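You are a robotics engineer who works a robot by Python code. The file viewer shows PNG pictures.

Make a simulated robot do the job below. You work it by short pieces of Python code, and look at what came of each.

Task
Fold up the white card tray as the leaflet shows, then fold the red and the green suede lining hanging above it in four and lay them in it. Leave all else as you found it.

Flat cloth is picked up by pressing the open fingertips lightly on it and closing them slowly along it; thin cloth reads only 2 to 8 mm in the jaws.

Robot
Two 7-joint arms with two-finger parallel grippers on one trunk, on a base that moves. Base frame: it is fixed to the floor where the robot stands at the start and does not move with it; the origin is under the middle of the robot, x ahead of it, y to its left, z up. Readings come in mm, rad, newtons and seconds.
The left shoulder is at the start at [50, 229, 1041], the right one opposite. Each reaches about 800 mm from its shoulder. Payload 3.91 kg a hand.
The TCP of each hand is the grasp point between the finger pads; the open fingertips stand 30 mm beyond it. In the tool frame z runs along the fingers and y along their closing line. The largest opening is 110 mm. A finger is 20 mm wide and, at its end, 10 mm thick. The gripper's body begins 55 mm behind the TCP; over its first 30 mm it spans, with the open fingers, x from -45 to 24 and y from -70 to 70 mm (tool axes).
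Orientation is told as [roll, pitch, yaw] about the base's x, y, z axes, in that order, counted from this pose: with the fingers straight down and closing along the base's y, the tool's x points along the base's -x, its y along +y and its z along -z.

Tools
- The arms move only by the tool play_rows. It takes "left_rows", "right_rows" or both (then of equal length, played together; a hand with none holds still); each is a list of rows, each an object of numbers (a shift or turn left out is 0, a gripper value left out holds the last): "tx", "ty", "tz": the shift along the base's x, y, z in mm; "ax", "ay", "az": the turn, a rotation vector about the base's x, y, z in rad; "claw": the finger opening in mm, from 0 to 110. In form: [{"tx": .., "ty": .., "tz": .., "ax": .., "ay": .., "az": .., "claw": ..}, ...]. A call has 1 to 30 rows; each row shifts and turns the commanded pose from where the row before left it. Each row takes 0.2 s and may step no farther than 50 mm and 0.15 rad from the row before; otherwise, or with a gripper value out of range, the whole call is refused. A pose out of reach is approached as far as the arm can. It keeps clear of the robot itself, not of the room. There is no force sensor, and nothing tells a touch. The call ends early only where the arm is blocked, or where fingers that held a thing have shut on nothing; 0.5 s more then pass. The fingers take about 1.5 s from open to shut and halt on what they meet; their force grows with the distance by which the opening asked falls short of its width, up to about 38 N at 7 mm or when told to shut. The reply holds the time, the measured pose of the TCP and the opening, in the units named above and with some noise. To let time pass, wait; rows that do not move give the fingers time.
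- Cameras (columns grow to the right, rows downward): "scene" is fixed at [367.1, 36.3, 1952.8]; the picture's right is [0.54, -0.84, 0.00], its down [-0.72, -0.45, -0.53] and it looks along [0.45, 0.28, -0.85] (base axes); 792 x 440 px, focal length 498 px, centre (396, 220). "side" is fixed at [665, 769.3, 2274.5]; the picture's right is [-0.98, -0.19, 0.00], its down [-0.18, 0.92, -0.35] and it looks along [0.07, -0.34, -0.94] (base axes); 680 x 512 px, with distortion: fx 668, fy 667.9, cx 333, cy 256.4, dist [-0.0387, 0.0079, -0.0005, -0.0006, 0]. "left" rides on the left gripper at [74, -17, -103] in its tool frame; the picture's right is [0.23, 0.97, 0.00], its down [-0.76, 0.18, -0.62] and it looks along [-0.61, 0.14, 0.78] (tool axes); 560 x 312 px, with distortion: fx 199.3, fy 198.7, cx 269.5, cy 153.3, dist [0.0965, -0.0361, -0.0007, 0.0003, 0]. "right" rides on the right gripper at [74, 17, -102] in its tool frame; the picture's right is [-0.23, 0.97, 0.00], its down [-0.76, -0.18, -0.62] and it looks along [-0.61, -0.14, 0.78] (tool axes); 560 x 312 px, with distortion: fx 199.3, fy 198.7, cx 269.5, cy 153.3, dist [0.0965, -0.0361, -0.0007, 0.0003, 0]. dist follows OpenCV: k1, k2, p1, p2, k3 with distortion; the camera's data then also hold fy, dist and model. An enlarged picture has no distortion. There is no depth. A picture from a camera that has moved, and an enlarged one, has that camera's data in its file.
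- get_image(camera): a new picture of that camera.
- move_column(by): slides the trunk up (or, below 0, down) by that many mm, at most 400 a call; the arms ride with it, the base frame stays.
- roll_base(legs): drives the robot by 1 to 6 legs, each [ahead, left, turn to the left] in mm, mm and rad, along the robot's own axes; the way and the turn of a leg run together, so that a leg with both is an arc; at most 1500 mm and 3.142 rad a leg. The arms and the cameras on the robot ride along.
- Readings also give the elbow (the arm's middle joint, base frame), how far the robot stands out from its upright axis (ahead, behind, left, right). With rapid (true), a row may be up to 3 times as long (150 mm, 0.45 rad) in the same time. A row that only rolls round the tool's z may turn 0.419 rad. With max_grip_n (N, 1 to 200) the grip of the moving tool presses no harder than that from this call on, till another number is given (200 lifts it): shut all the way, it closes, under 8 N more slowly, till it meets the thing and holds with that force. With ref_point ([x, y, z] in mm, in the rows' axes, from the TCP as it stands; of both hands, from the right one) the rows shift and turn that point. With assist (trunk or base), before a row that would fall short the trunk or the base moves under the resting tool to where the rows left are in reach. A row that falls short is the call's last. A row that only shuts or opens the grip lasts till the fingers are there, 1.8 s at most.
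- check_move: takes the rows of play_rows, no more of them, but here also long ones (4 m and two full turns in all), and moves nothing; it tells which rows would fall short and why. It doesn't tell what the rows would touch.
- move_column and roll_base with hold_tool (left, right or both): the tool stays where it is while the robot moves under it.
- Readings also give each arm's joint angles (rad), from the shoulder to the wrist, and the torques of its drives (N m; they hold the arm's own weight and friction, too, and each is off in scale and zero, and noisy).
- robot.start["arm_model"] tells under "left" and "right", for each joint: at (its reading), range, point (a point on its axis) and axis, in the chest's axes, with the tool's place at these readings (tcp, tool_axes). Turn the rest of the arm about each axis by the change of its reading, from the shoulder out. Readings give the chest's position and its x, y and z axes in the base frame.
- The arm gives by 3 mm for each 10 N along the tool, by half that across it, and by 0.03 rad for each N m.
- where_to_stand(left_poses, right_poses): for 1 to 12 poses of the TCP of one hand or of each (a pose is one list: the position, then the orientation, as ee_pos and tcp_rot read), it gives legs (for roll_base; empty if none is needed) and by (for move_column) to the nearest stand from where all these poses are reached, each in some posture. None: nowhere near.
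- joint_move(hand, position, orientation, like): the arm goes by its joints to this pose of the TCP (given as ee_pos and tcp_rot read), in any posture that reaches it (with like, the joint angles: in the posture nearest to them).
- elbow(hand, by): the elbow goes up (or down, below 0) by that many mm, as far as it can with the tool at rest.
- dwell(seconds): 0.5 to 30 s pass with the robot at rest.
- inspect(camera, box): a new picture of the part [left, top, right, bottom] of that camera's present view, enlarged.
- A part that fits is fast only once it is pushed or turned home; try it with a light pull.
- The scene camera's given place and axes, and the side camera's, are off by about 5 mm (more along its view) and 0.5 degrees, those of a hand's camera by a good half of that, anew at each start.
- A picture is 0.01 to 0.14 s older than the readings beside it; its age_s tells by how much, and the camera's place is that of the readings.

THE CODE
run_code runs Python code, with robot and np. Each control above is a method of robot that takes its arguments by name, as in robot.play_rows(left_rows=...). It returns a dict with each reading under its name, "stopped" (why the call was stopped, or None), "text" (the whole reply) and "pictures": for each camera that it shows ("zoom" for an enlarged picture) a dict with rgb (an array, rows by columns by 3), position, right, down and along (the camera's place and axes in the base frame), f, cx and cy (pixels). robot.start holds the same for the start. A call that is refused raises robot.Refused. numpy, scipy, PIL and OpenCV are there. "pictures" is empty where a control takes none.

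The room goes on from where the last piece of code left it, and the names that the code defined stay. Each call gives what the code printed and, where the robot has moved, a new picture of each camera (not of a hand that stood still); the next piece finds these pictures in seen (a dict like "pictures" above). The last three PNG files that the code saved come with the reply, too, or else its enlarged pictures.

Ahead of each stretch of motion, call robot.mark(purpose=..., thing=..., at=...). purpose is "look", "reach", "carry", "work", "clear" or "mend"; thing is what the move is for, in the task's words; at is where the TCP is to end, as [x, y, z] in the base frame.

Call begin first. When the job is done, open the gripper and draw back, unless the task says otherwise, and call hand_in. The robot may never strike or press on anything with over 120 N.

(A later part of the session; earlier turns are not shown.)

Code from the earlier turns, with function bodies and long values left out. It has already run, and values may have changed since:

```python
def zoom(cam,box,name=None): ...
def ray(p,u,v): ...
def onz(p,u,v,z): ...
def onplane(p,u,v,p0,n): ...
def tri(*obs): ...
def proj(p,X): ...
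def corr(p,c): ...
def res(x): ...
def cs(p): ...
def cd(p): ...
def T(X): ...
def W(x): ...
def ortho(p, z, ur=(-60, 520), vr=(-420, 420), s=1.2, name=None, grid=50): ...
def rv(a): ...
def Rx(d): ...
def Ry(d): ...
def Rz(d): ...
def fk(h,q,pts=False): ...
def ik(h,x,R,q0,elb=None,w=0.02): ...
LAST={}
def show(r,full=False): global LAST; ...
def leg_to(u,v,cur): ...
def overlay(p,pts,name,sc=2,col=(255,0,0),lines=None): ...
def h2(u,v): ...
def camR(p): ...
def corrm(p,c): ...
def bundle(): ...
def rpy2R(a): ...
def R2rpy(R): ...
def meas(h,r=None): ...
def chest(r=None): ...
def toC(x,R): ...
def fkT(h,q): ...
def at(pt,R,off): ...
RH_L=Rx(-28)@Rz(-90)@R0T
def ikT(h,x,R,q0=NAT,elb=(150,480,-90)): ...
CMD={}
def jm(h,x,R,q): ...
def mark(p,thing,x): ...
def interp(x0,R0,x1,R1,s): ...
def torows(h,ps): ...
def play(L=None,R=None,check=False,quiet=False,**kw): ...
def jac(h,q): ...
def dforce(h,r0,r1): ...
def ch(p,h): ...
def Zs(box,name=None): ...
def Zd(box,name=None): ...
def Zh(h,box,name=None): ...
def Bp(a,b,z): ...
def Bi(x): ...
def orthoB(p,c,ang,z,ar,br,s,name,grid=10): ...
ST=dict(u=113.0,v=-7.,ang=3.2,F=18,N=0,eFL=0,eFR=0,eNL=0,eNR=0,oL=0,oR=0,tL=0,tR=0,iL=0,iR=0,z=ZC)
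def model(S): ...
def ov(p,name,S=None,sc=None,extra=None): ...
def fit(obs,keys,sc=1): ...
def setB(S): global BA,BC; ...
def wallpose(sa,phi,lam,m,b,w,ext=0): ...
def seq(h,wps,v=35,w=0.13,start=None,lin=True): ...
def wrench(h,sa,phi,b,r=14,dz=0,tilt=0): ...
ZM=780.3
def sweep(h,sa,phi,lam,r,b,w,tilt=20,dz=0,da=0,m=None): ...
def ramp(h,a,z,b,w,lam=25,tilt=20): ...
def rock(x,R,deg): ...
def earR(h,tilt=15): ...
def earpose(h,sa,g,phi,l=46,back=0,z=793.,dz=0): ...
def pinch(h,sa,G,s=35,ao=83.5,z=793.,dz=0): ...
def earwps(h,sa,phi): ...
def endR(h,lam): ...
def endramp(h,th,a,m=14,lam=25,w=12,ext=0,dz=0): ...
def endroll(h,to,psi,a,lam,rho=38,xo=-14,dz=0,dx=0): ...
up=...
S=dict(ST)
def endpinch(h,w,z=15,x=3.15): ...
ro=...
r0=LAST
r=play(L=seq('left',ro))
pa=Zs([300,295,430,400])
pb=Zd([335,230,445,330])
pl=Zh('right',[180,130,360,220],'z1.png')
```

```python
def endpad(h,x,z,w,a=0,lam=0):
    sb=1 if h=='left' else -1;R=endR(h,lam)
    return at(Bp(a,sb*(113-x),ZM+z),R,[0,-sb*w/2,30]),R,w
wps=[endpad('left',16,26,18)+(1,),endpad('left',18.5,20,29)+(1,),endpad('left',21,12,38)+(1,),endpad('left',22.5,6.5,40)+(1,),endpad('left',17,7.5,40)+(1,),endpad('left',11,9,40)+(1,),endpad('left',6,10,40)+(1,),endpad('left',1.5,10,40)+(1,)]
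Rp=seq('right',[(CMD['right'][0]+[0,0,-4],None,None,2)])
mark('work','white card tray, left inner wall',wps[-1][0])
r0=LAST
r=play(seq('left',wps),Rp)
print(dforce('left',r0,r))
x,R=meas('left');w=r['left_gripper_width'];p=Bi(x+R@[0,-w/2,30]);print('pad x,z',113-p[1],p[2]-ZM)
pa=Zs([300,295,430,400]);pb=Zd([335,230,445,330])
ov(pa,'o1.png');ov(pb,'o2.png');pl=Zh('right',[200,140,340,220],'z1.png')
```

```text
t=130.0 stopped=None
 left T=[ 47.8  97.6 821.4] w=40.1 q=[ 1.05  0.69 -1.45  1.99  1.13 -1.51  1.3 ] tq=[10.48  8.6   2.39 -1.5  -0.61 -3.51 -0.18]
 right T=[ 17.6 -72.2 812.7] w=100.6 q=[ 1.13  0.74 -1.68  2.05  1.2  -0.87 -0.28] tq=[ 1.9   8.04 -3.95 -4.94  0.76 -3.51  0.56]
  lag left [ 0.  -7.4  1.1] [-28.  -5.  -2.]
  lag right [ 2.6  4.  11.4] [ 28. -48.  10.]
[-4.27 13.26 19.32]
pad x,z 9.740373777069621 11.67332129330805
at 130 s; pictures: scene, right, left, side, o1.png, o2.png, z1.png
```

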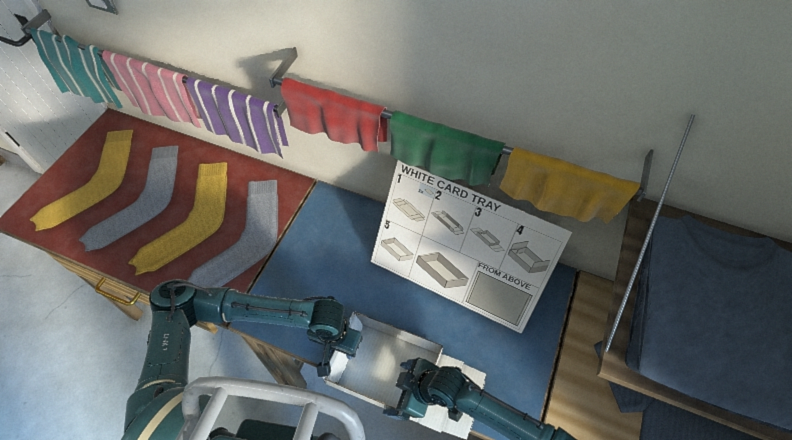

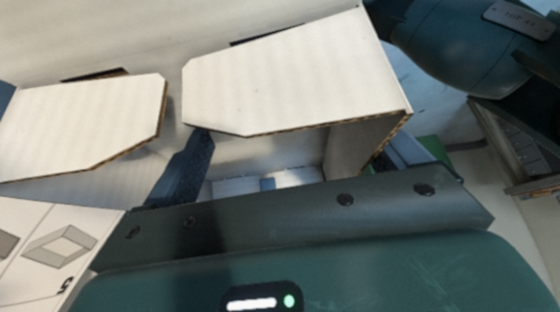

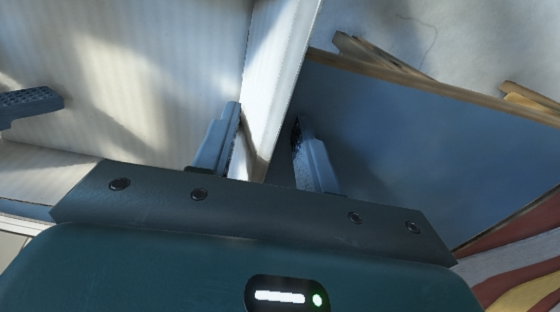

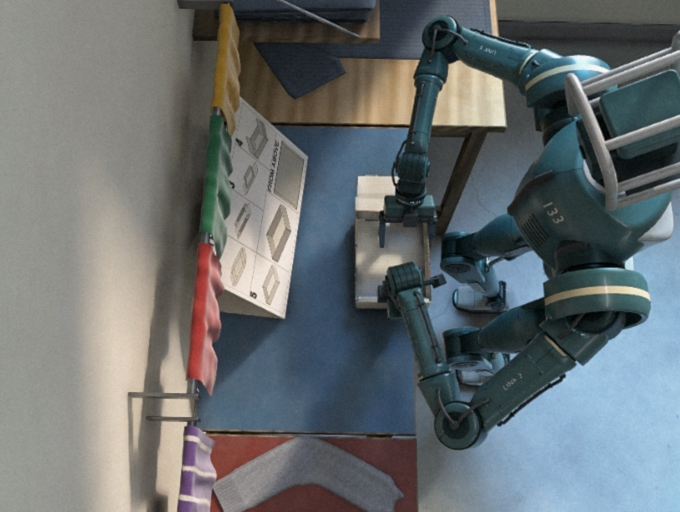

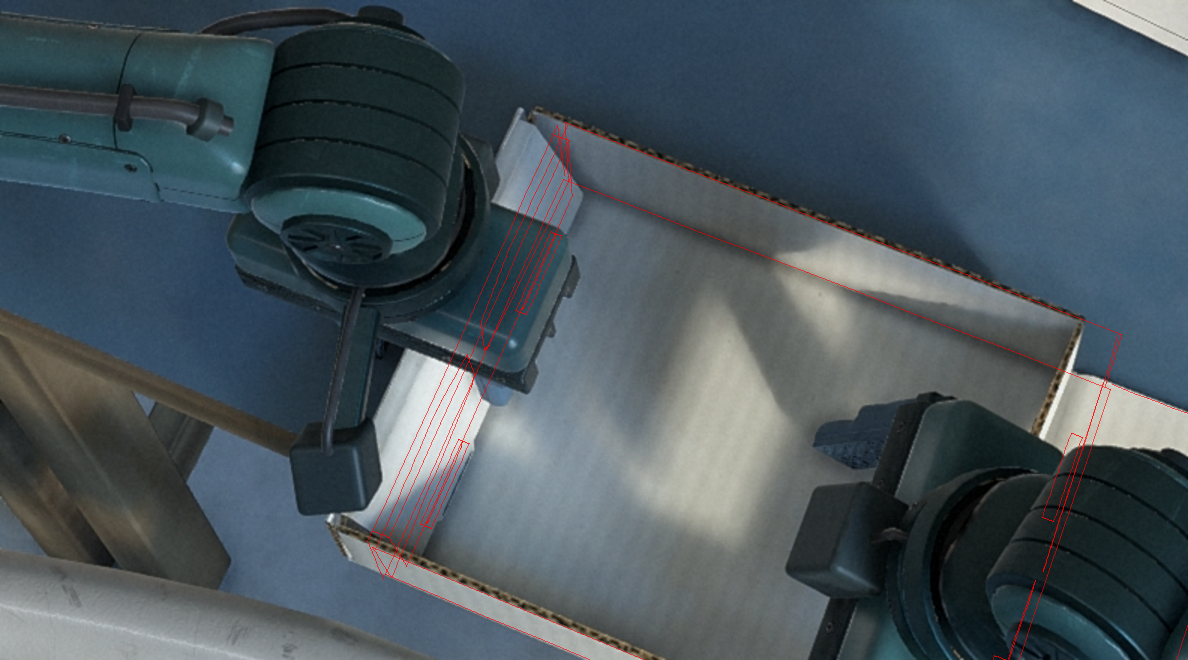

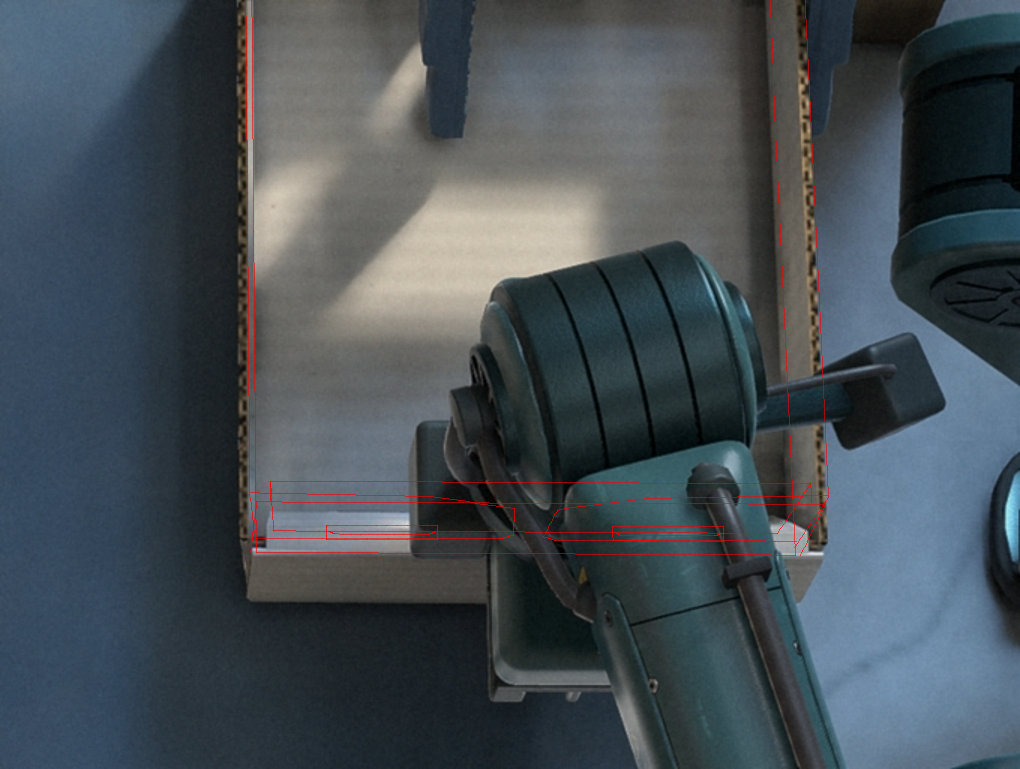

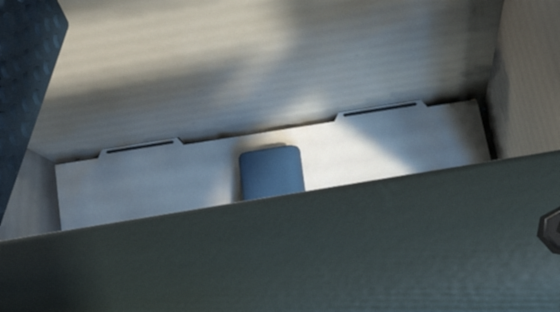

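```python
z1=Zh('right',[250,140,343,192],'z1.png')
z2=Zs([335,300,405,340],'z2.png')
z3=Zs([305,355,375,395],'z3.png')
```

```text
at 130 s; pictures: z1.png, z2.png, z3.png
```

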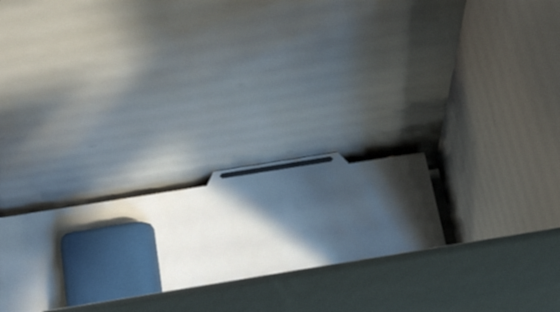

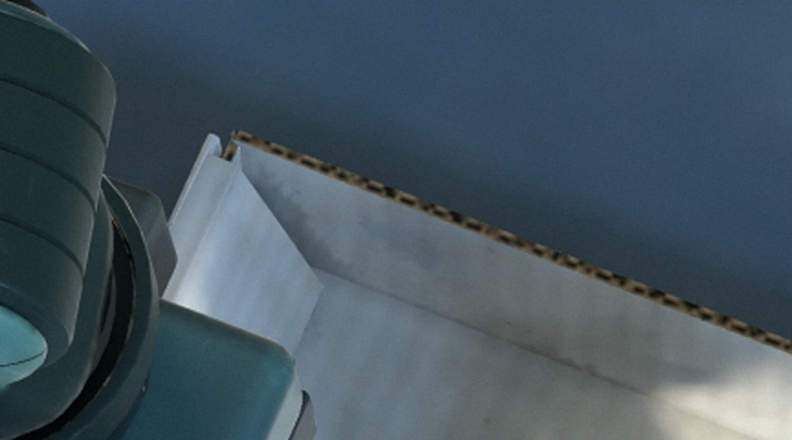

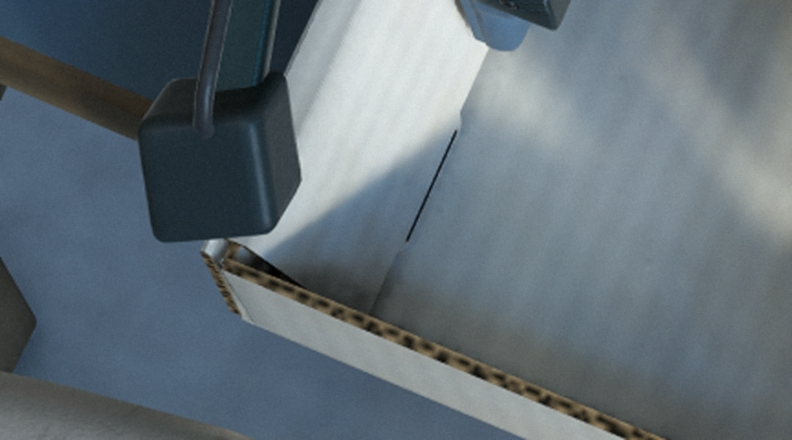

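```python
z4=Zh('left',[200,0,360,90],'z4.png')
z5=Zd([345,265,440,325],'z5.png')
z6=Zh('left',[200,90,340,190],'z6.png')
```

```text
at 130 s; pictures: z4.png, z5.png, z6.png
```

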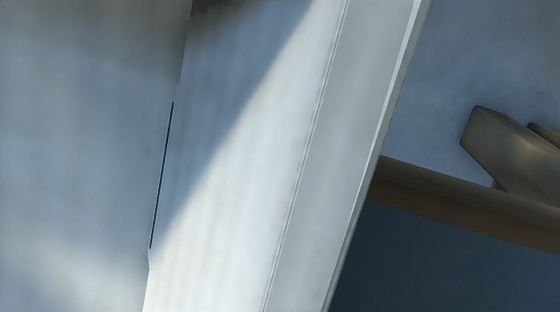

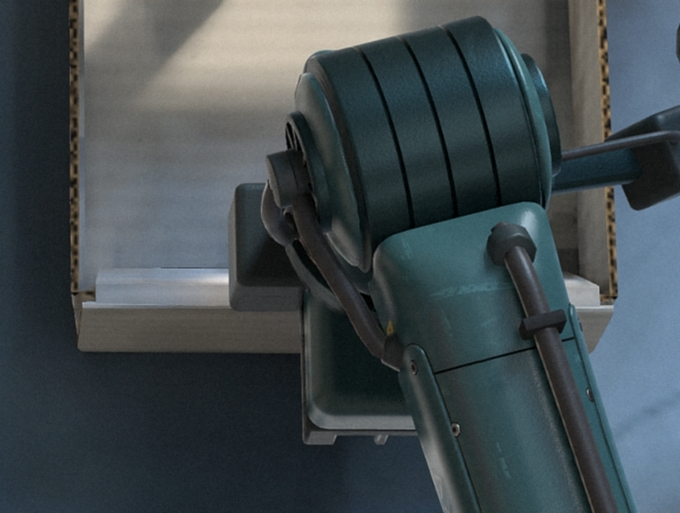

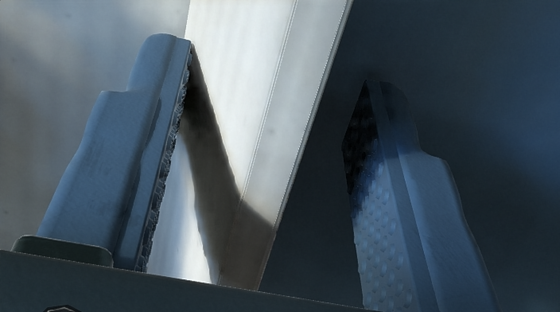

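```python
ST.update(v=-16,tL=80,iL=80,oL=89)
fit([(z2,1,'wLF',236,134),(z5,1,'wLF',75,291),(pa,1.5,'wRF',1084,318),(z3,1,'wLN',228,262),(z5,1,'wLN',614,296),(z2,1,'oLF',211,136),(z5,1,'oLF',83,305),(z5,1,'oLN',613,308),(z3,1,'oLN',207,252)],['u','v','ang','F','N','oL'])
ST['z']=781.4
ov(z2,'o1.png');ov(z5,'o2.png');
print(T(tri((z2,323,287),(z5,96,269))[0]),T(tri((z2,236,134),(z5,75,291))[0]),T(tri((z2,211,136),(z5,83,305))[0]))
K,_=model(ST);print(K['iLF'],K['wLF'],K['oLF'])
ST['z']=782.6
```

```text
{'u': 51.8, 'v': -15.5, 'ang': 0.9, 'F': 85.9, 'N': 88.1, 'oL': 87.6} rms 1.16
[126.83  74.34 785.45] [135.25  96.39 835.31] [132.66 101.06 835.76]
[126.34  75.18 788.3 ] [135.13  96.58 834.36] [132.93 101.09 834.55]
at 130 s; pictures: o1.png, o2.png
```

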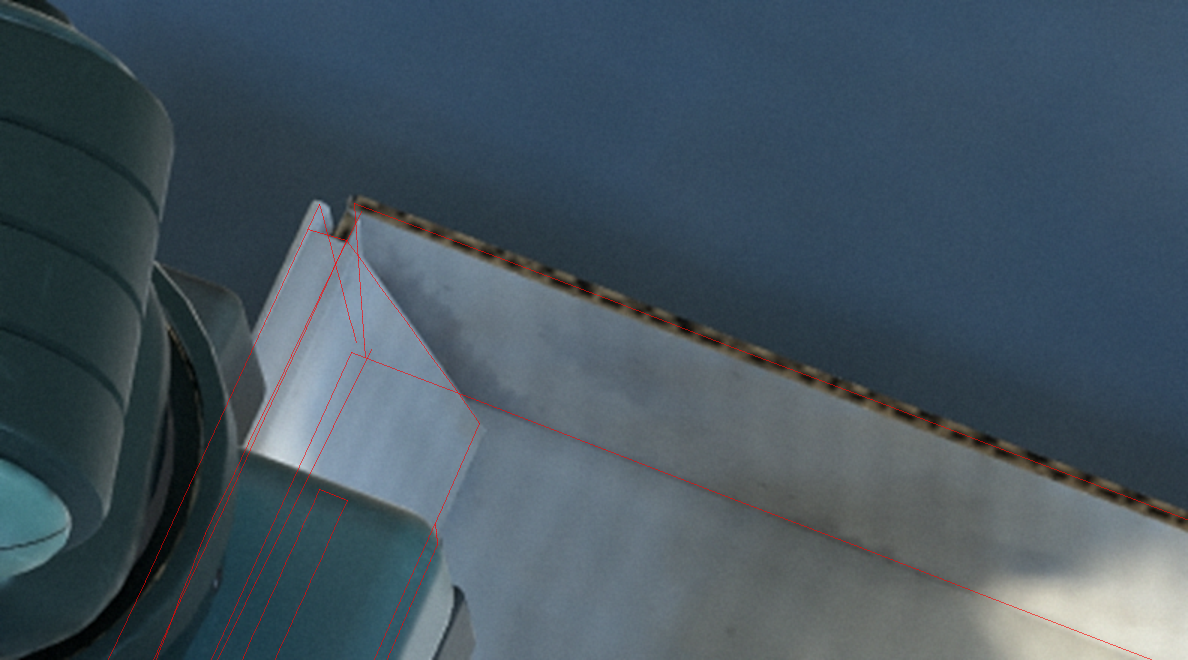

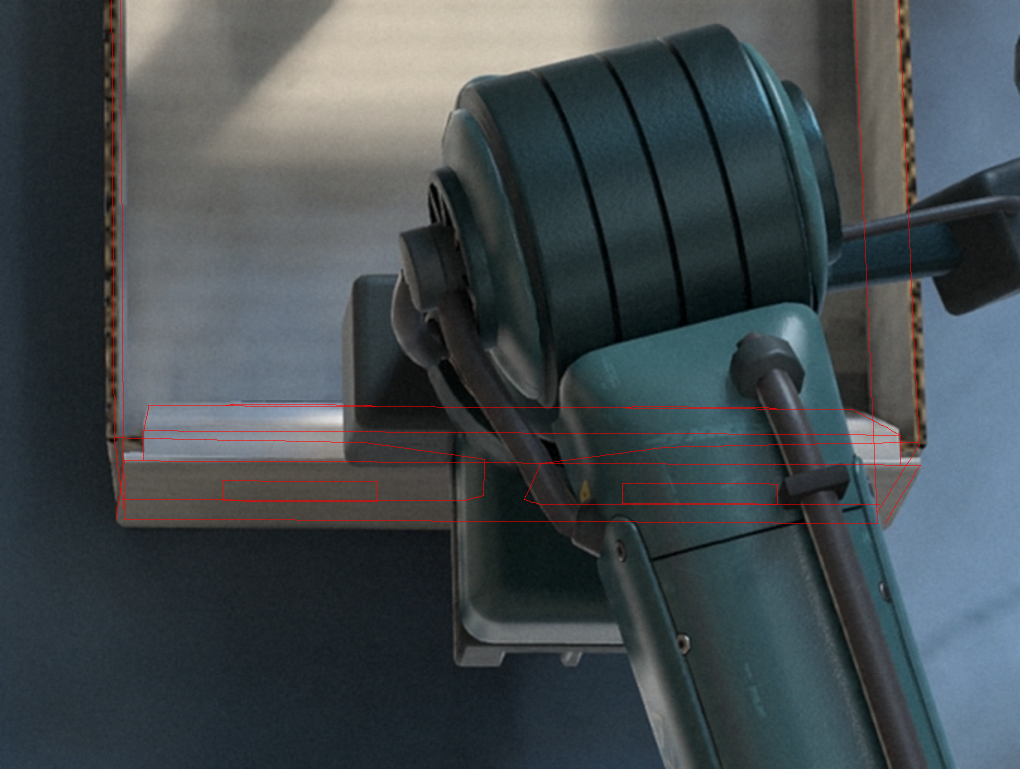

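```python
BC=np.array([51.0,-14.0,0]);BA=1.0
def leanpinch(h,gap,w,lam=-17,tang=-38.0,cx=-2.5,cz=54.3):
    # outer pad on the wall's top corner, inner fingertip 'tang' along the fingers from it
    sb=1 if h=='left' else -1;l=np.radians(-lam);R=endR(h,lam)
    ey=np.array([np.cos(l),-np.sin(l)]);ez=np.array([np.sin(l),np.cos(l)])
    mid=np.array([cx,cz])+gap/2*ey+tang*ez
    return at(Bp(0,sb*(113-mid[0]),ZM+mid[1]),R,[0,0,30]),R,w
for g in (38,31,26,22):
    x,R,w=leanpinch('left',g,g);p=Bi(x+R@[0,-g/2,30]);print(g,113-p[1],p[2]-ZM)
wps=[endpad('left',21.5,9,40)+(1,),endpad('left',23,7.5,42,lam=-17)+(3,),leanpinch('left',37,36)+(1,),leanpinch('left',33,27)+(1,),leanpinch('left',28,21)+(2,),leanpinch('left',23,15)+(2,),(None,None,None,2)]
r=play(L=seq('left',wps,lin=False),check=True)
if 'every row' in r['text']:
    mark('work','white card tray, left inner wall',wps[-2][0])
    r0=LAST
    r=play(L=seq('left',wps,lin=False))
    x,R=meas('left');w=r['left_gripper_width'];p=Bi(x+R@[0,-w/2,30]);print('pad x,z',113-p[1],p[2]-ZM)
    ST.update(oL=90,tL=90,iL=90)
    pa=Zs([300,295,430,400]);pb=Zd([335,230,445,330])
    ov(pa,'o1.png');ov(pb,'o2.png');pl=Zh('right',[200,140,340,220],'z1.png')
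```

```text
38 22.729455947131342 6.850294493940623
31 16.035322655390104 8.896896426999774
26 11.253798875574901 10.358754950613388
22 7.428579851722773 11.528241769504461
every row is in reach
t=132.5 stopped=None
 left T=[ 49.   91.8 824.3] w=18.5 q=[ 1.14  0.48 -1.56  1.88  1.11 -1.78  1.42] tq=[12.41  1.33  4.1  -0.15 -0.61 -0.95 -0.11]
 right T=[ 17.6 -72.3 812.7] w=100.6 q=[ 1.13  0.75 -1.68  2.05  1.2  -0.87 -0.28] tq=[ 2.31  7.65 -3.81 -4.34  0.85 -3.42  0.54]
  lag left [-0.1 -1.   0.7] [-21.   4.  -0.]
pad x,z 7.890092490483724 12.61494565385533
at 133 s; pictures: scene, left, side, o1.png, o2.png, z1.png
```

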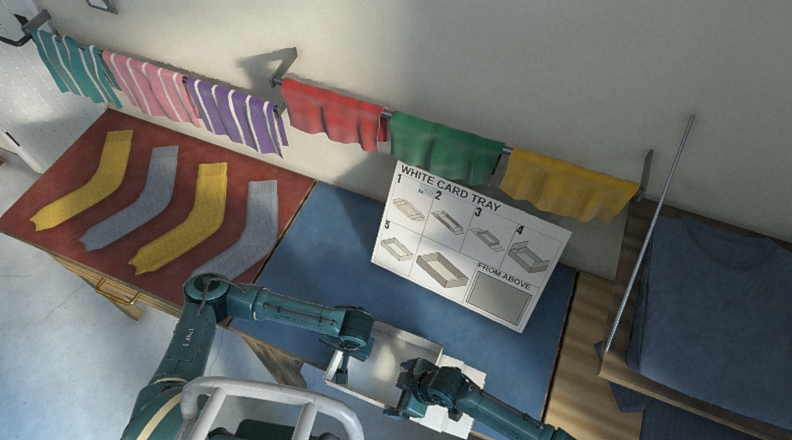

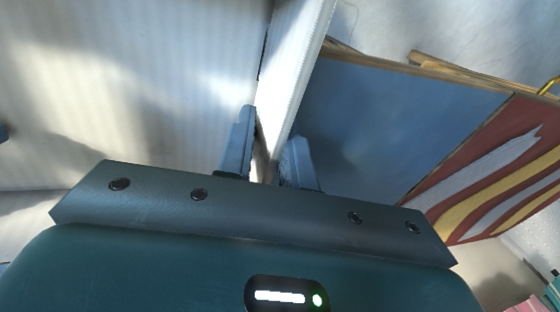

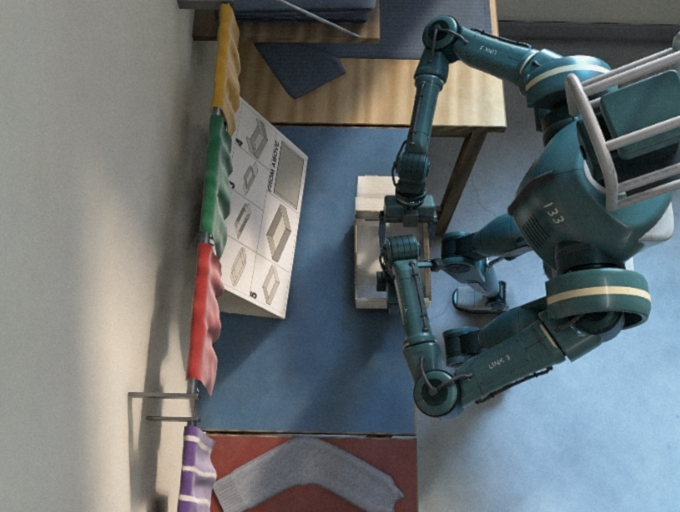

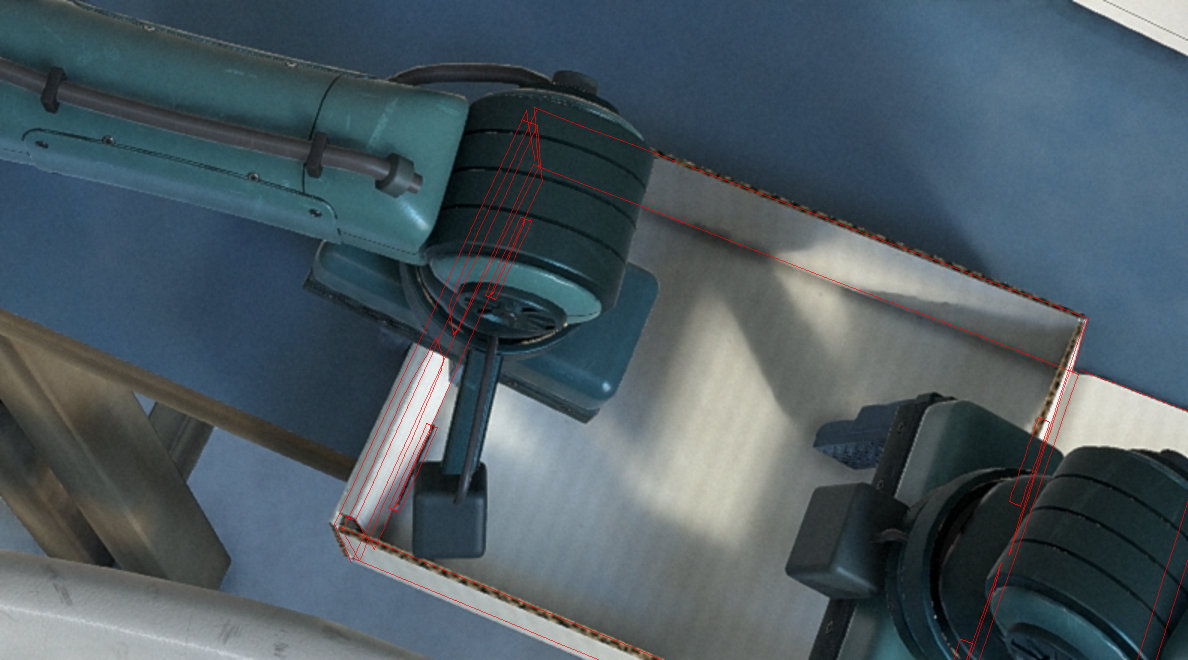

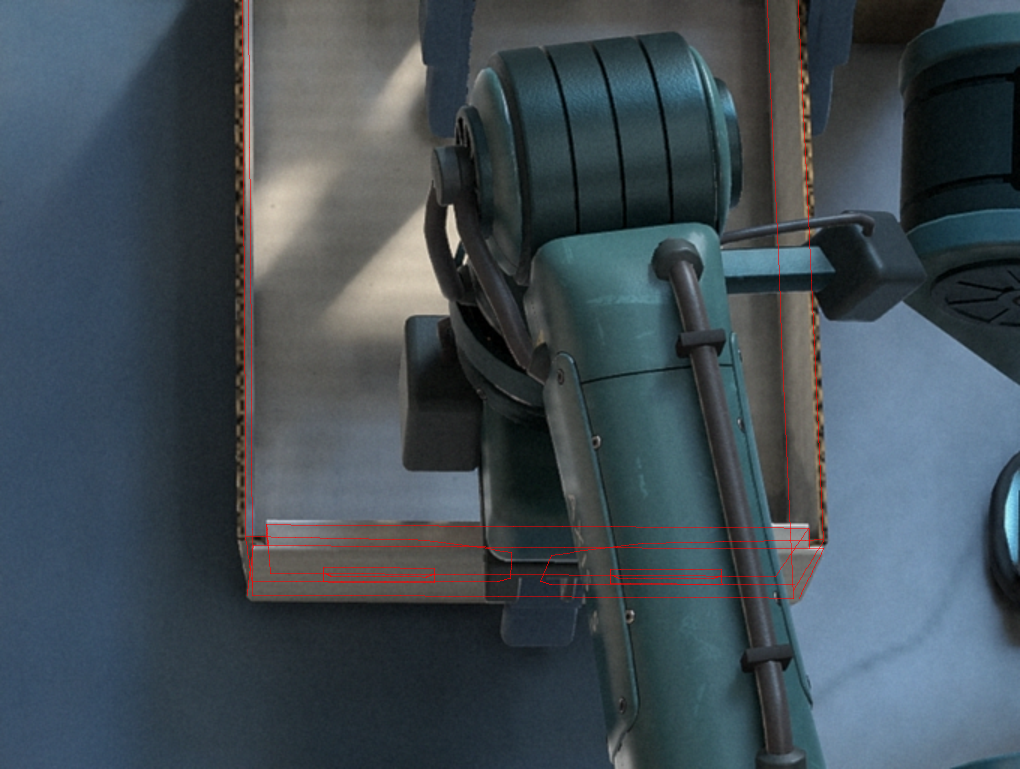

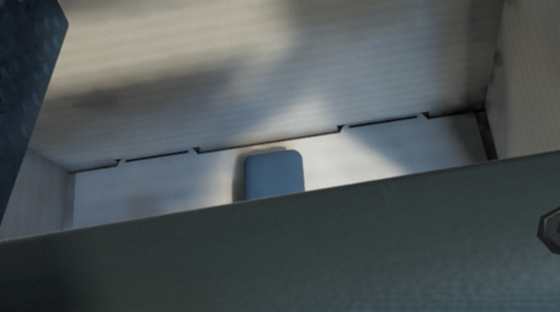

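```python
z1=Zh('right',[250,140,343,192],'z1.png')
z2=Zh('left',[215,0,335,100],'z2.png')
z3=Zs([305,350,375,390],'z3.png')
```

```text
at 133 s; pictures: z1.png, z2.png, z3.png
```

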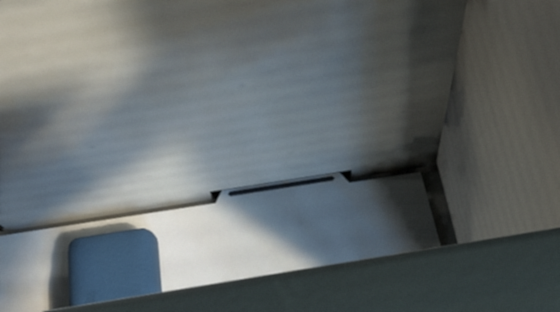

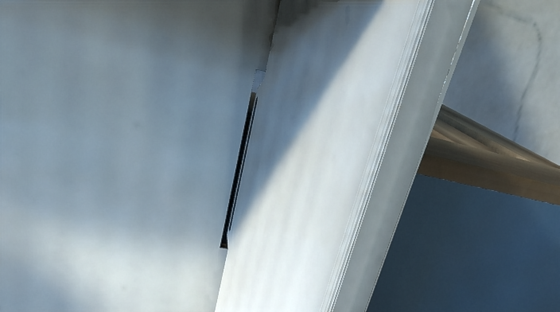

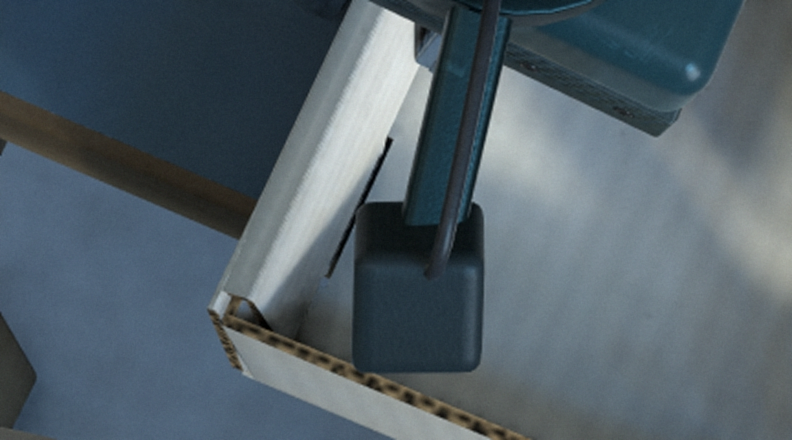

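```python
x,R=CMD['left']
mark('work','white card tray, left inner wall',x+[0,0,-9])
r0=LAST
r=play(L=seq('left',[(x+[0,0,-4],None,None,1),(x+[0,0,-9],None,None,2)]))
print(dforce('left',r0,r))
x,R=meas('left');w=r['left_gripper_width'];p=Bi(x+R@[0,-w/2,30]);print('pad x,z',113-p[1],p[2]-ZM)
z1=Zh('right',[250,140,343,192],'z1.png')
z2=Zh('left',[215,0,335,100],'z2.png')
z3=Zh('right',[200,150,293,202],'z3.png')
```

```text
t=133.3 stopped=None
 left T=[ 48.9  91.8 823.6] w=18.7 q=[ 1.13  0.48 -1.56  1.87  1.11 -1.78  1.41] tq=[ 6.07  0.95  0.43 -2.37 -1.19  1.06 -0.08]
 right T=[ 17.5 -72.3 812.6] w=100.6 q=[ 1.13  0.74 -1.68  2.05  1.2  -0.86 -0.28] tq=[ 1.76  6.33 -4.18 -3.73  1.02 -3.39  0.62]
  lag left [-0.2 -1.   9. ] [-19.   4.  -0.]
[  4.42  -4.14 -22.47]
pad x,z 7.904571521860916 11.886116077360839
at 134 s; pictures: scene, side, z1.png, z2.png, z3.png
```

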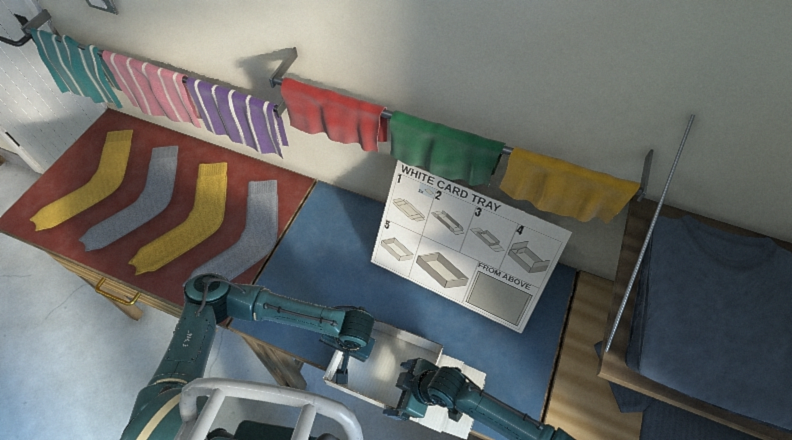

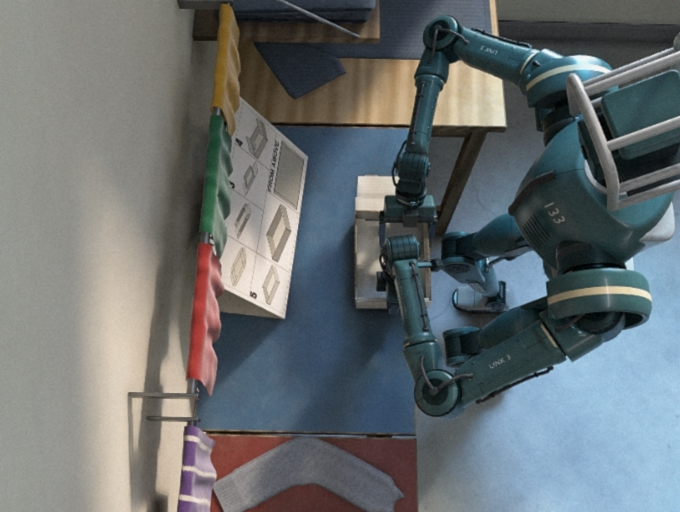

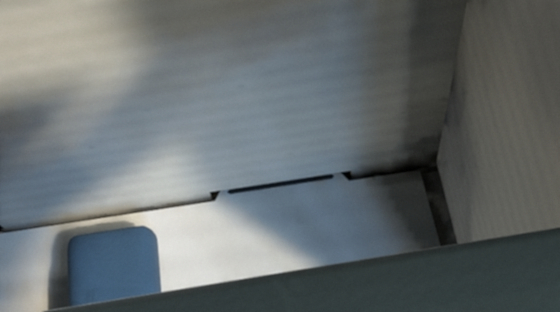

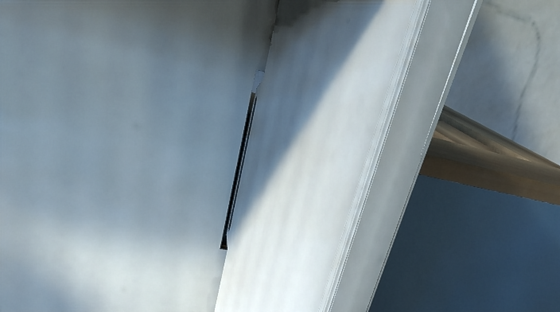

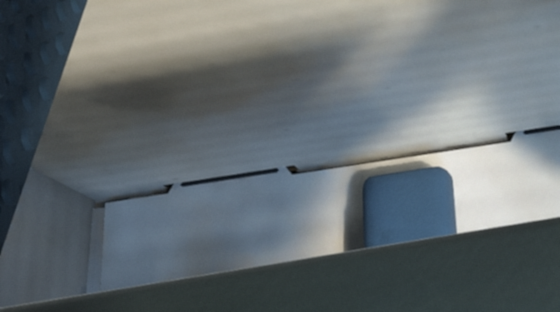

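```python
def toppress(h,z,a=0,x=4.5):
    sb=1 if h=='left' else -1;R=endR(h,0)
    return at(Bp(a,sb*(113-x),ZM+z),R,[0,0,30]),R
x,R=CMD['left'];x=x+[0,0,9];up_=-R[:,2]
wps=[(x,None,30,1),(x+6*up_,None,None,1),(x+50*up_,None,None,2),toppress('left',63)+(0,3),toppress('left',55)+(0,1),toppress('left',42)+(0,3),(None,None,None,2)]
Rp=seq('right',[(None,None,None,3),(CMD['right'][0]+[0,3,7],None,None,3)])
mark('work','white card tray, left inner wall',wps[-2][0])
r0=LAST
r=play(seq('left',wps,lin=False),Rp)
x,R=meas('left');p=Bi(x+R@[0,0,30]);print('tip x,z',113-p[1],p[2]-ZM)
z1=Zh('right',[250,140,343,192],'z1.png')
z2=Zh('left',[215,0,335,100],'z2.png')
z3=Zh('right',[200,150,293,202],'z3.png')
```

```text
t=136.2 stopped=None
 left T=[ 49.4  93.  864.7] w=0.0 q=[ 1.23  0.67 -1.52  2.03  1.26 -1.54  1.37] tq=[ 4.29  1.08 -1.41 -2.47 -0.83  0.35 -0.16]
 right T=[ 17.8 -71.7 814. ] w=100.8 q=[ 1.13  0.74 -1.68  2.04  1.23 -0.89 -0.27] tq=[ 4.93  4.44  0.11  1.13  1.15 -1.8   0.34]
  lag left [ 0.3 -1.5 12.4] [-5. -2.  4.]
  lag right [2.8 1.6 5.7] [ 14. -31.   2.]
tip x,z 6.174724126717962 54.40043499844887
at 136 s; pictures: scene, left, side, z1.png, z2.png, z3.png
```

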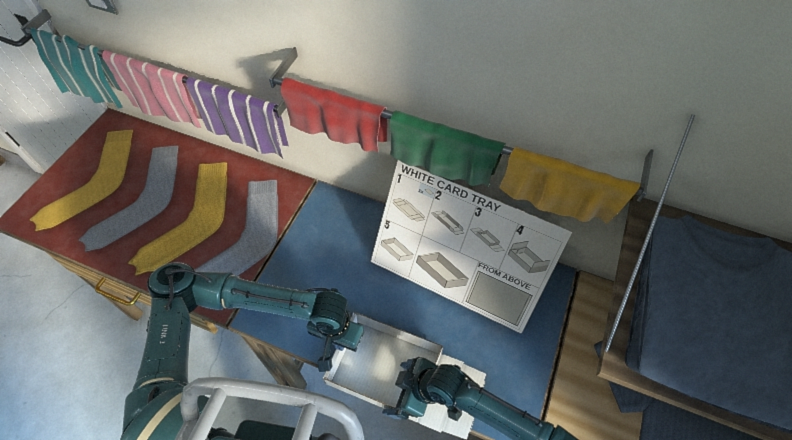

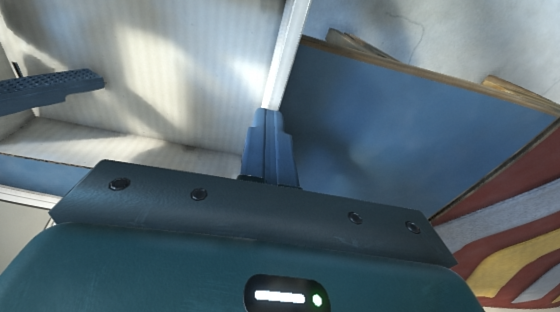

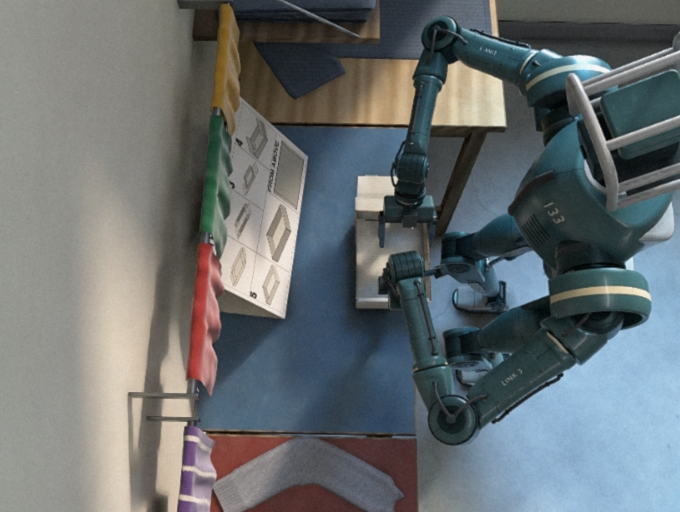

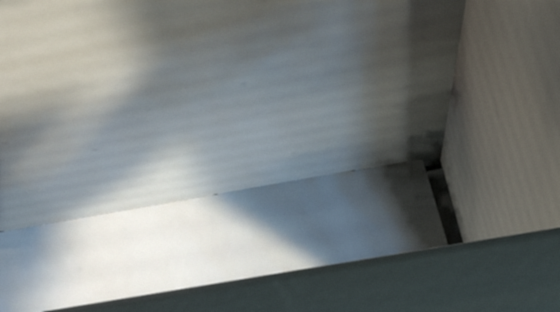

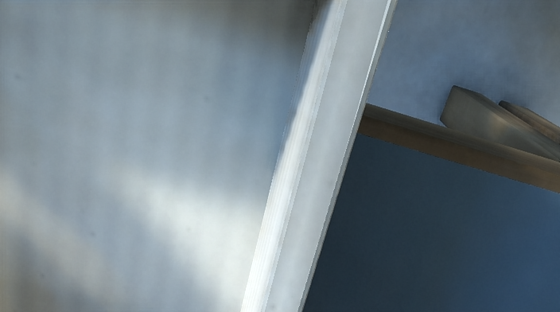

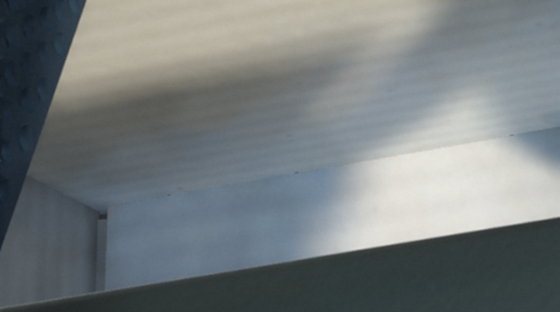

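```python
RHB=Rz(BA)@RH_L
xh=at(Bp(15,45,780.8),RHB,[10,0,30])
x,R=CMD['left']
mid=interp(x,R,xh,RHB,0.5)[1]
Lp=seq('left',[toppress('left',62)+(0,2),(Bp(8,75,885),mid,70,6),(xh+[0,3,22],RHB,70,6),(xh+[0,0,5],None,None,1),(xh+[0,0,-9],None,None,2)],lin=False)
r=play(L=Lp,check=True)
if 'every row' in r['text']:
    mark('reach','white card tray',xh)
    r=play(L=Lp)
    z1=Zh('right',[250,140,343,192],'z1.png')
    z3=Zh('right',[200,150,293,202],'z3.png')
    pb=Zd([315,160,465,365]);ov(pb,'o1.png')
```

```text
every row is in reach
t=139.9 stopped=None
 left T=[ 65.5  37.  811.8] w=70.1 q=[ 1.12  0.72 -1.6   1.89  1.34 -0.92 -0.42] tq=[ 5.39  1.75  0.18 -2.76 -0.99 -0.44 -0.28]
 right T=[ 17.9 -71.6 814.1] w=100.8 q=[ 1.13  0.74 -1.68  2.04  1.23 -0.89 -0.27] tq=[ 4.    3.51  0.1   0.89  1.19 -1.53  0.38]
  lag left [0.4 0.5 8.8] [-5. -1. -1.]
at 140 s; pictures: scene, left, side, z1.png, z3.png, o1.png
```

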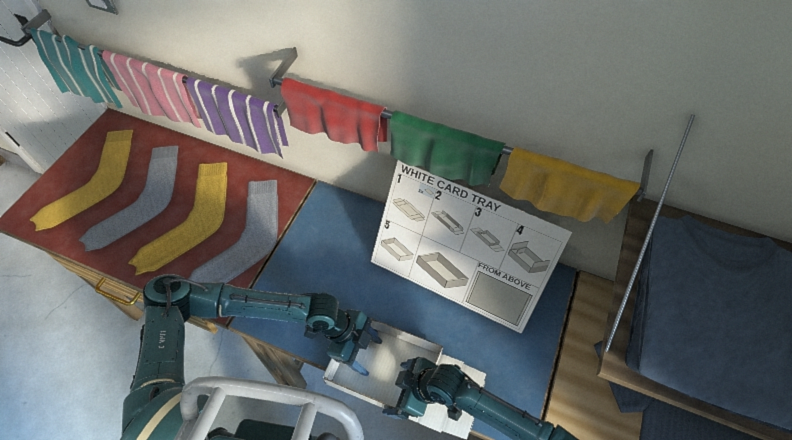

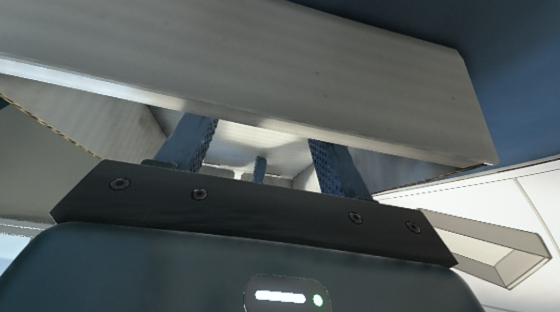

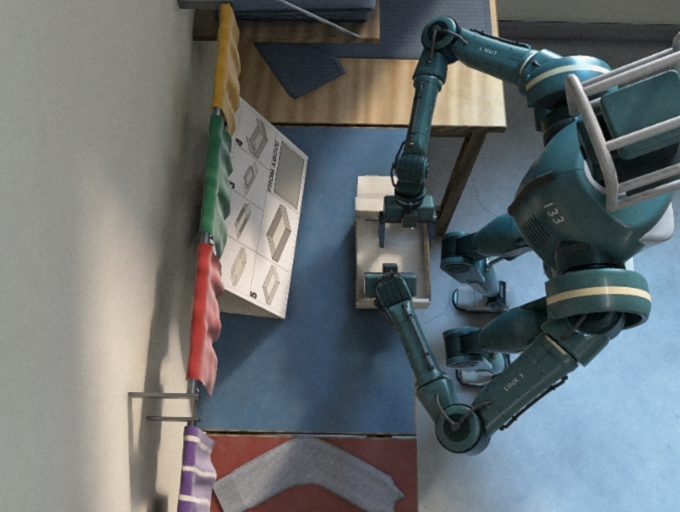

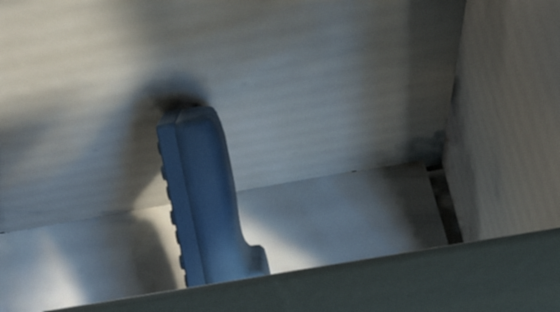

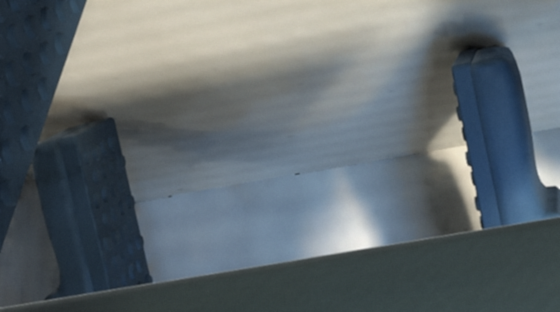

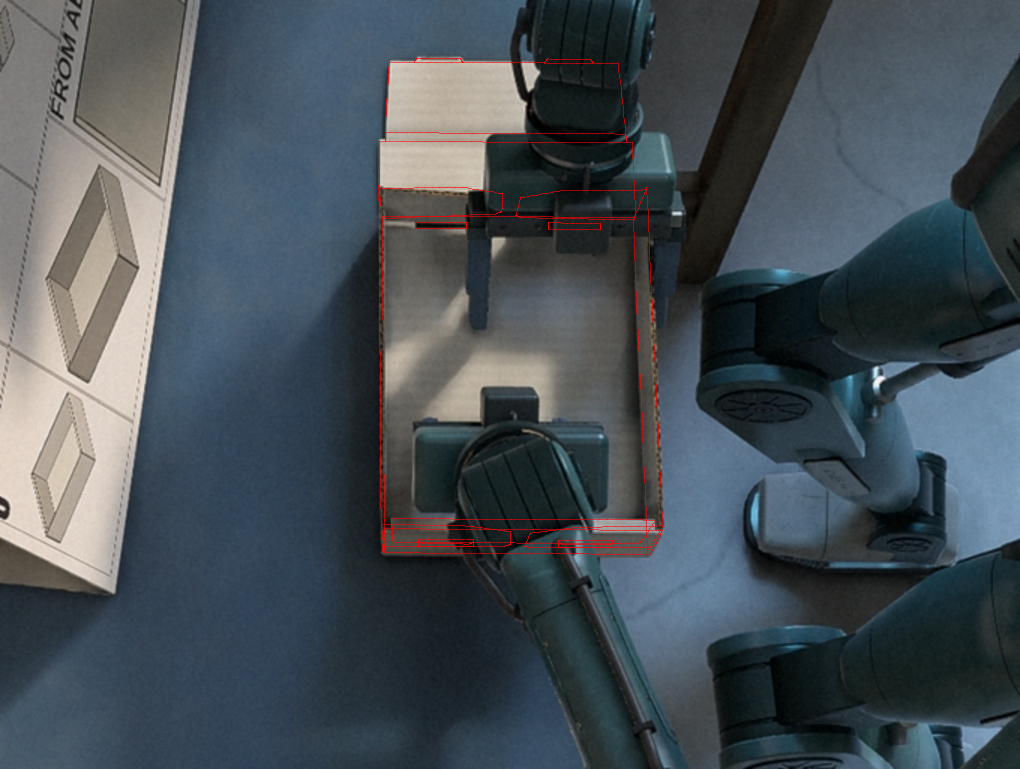

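```python
BC=np.array([49.6,-15.5,0]);BA=1.0
e0=endramp('right',0,-75,ext=13)
x,R=CMD['right']
wps=[(x+[0,0,22],None,None,1),(x+[-3,-12,68],None,None,1),(Bp(-55,-180,880),interp(x,R,e0[0],e0[1],0.55)[1],40,7),(e0[0]+[0,0,45],e0[1],12,6),e0+(2,)]
Rp=seq('right',wps)
up=[endramp('right',t,-75)+(1,) for t in (0,4,10,18,28,39,50)]+[endroll('right',to,ps,a,lam)+(1,) for to,ps,a,lam in((52,16,-66,25),(62,17,-46,24),(72,18,-25,22),(81,20,-8,20),(88,24,0,18))]
ro=[endroll('right',91,ps,0,lam,rho=rho)+(1,) for ps,lam,rho in((36,15,39),(50,11,40),(64,7,41),(78,3,42),(92,0,43),(106,0,44),(120,0,45))]
r=play(R=seq('right',wps+up+ro),check=True)
if 'every row' in r['text']:
    mark('reach','white card tray, right end flap',e0[0])
    r=play(R=Rp)
    pa=Zs([280,290,490,440]);pb=Zd([315,160,465,365])
    ov(pa,'o1.png');ov(pb,'o2.png');pr=ch(robot.get_image(camera='right')['pictures']['right'],'right');S=dict(ST);S.update(u=49.6,v=-15.5,z=781.3);ov(pr,'o3.png',S)
```

```text
every row is in reach
t=143.8 stopped=None
 left T=[ 65.6  36.8 811.8] w=70.1 q=[ 1.12  0.72 -1.6   1.9   1.34 -0.92 -0.42] tq=[ 5.91  1.17  0.18 -2.92 -1.06 -0.5  -0.24]
 right T=[ -21.  -275.5  785.1] w=12.5 q=[ 0.98  1.34 -1.64  2.1   1.48 -0.79  0.64] tq=[6.27 6.98 5.54 2.98 0.3  0.01 0.1 ]
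  lag right [-0.1 -0.5 -1.6] [ 6.  2. -2.]
at 144 s; pictures: scene, right, side, o1.png, o2.png, o3.png
```

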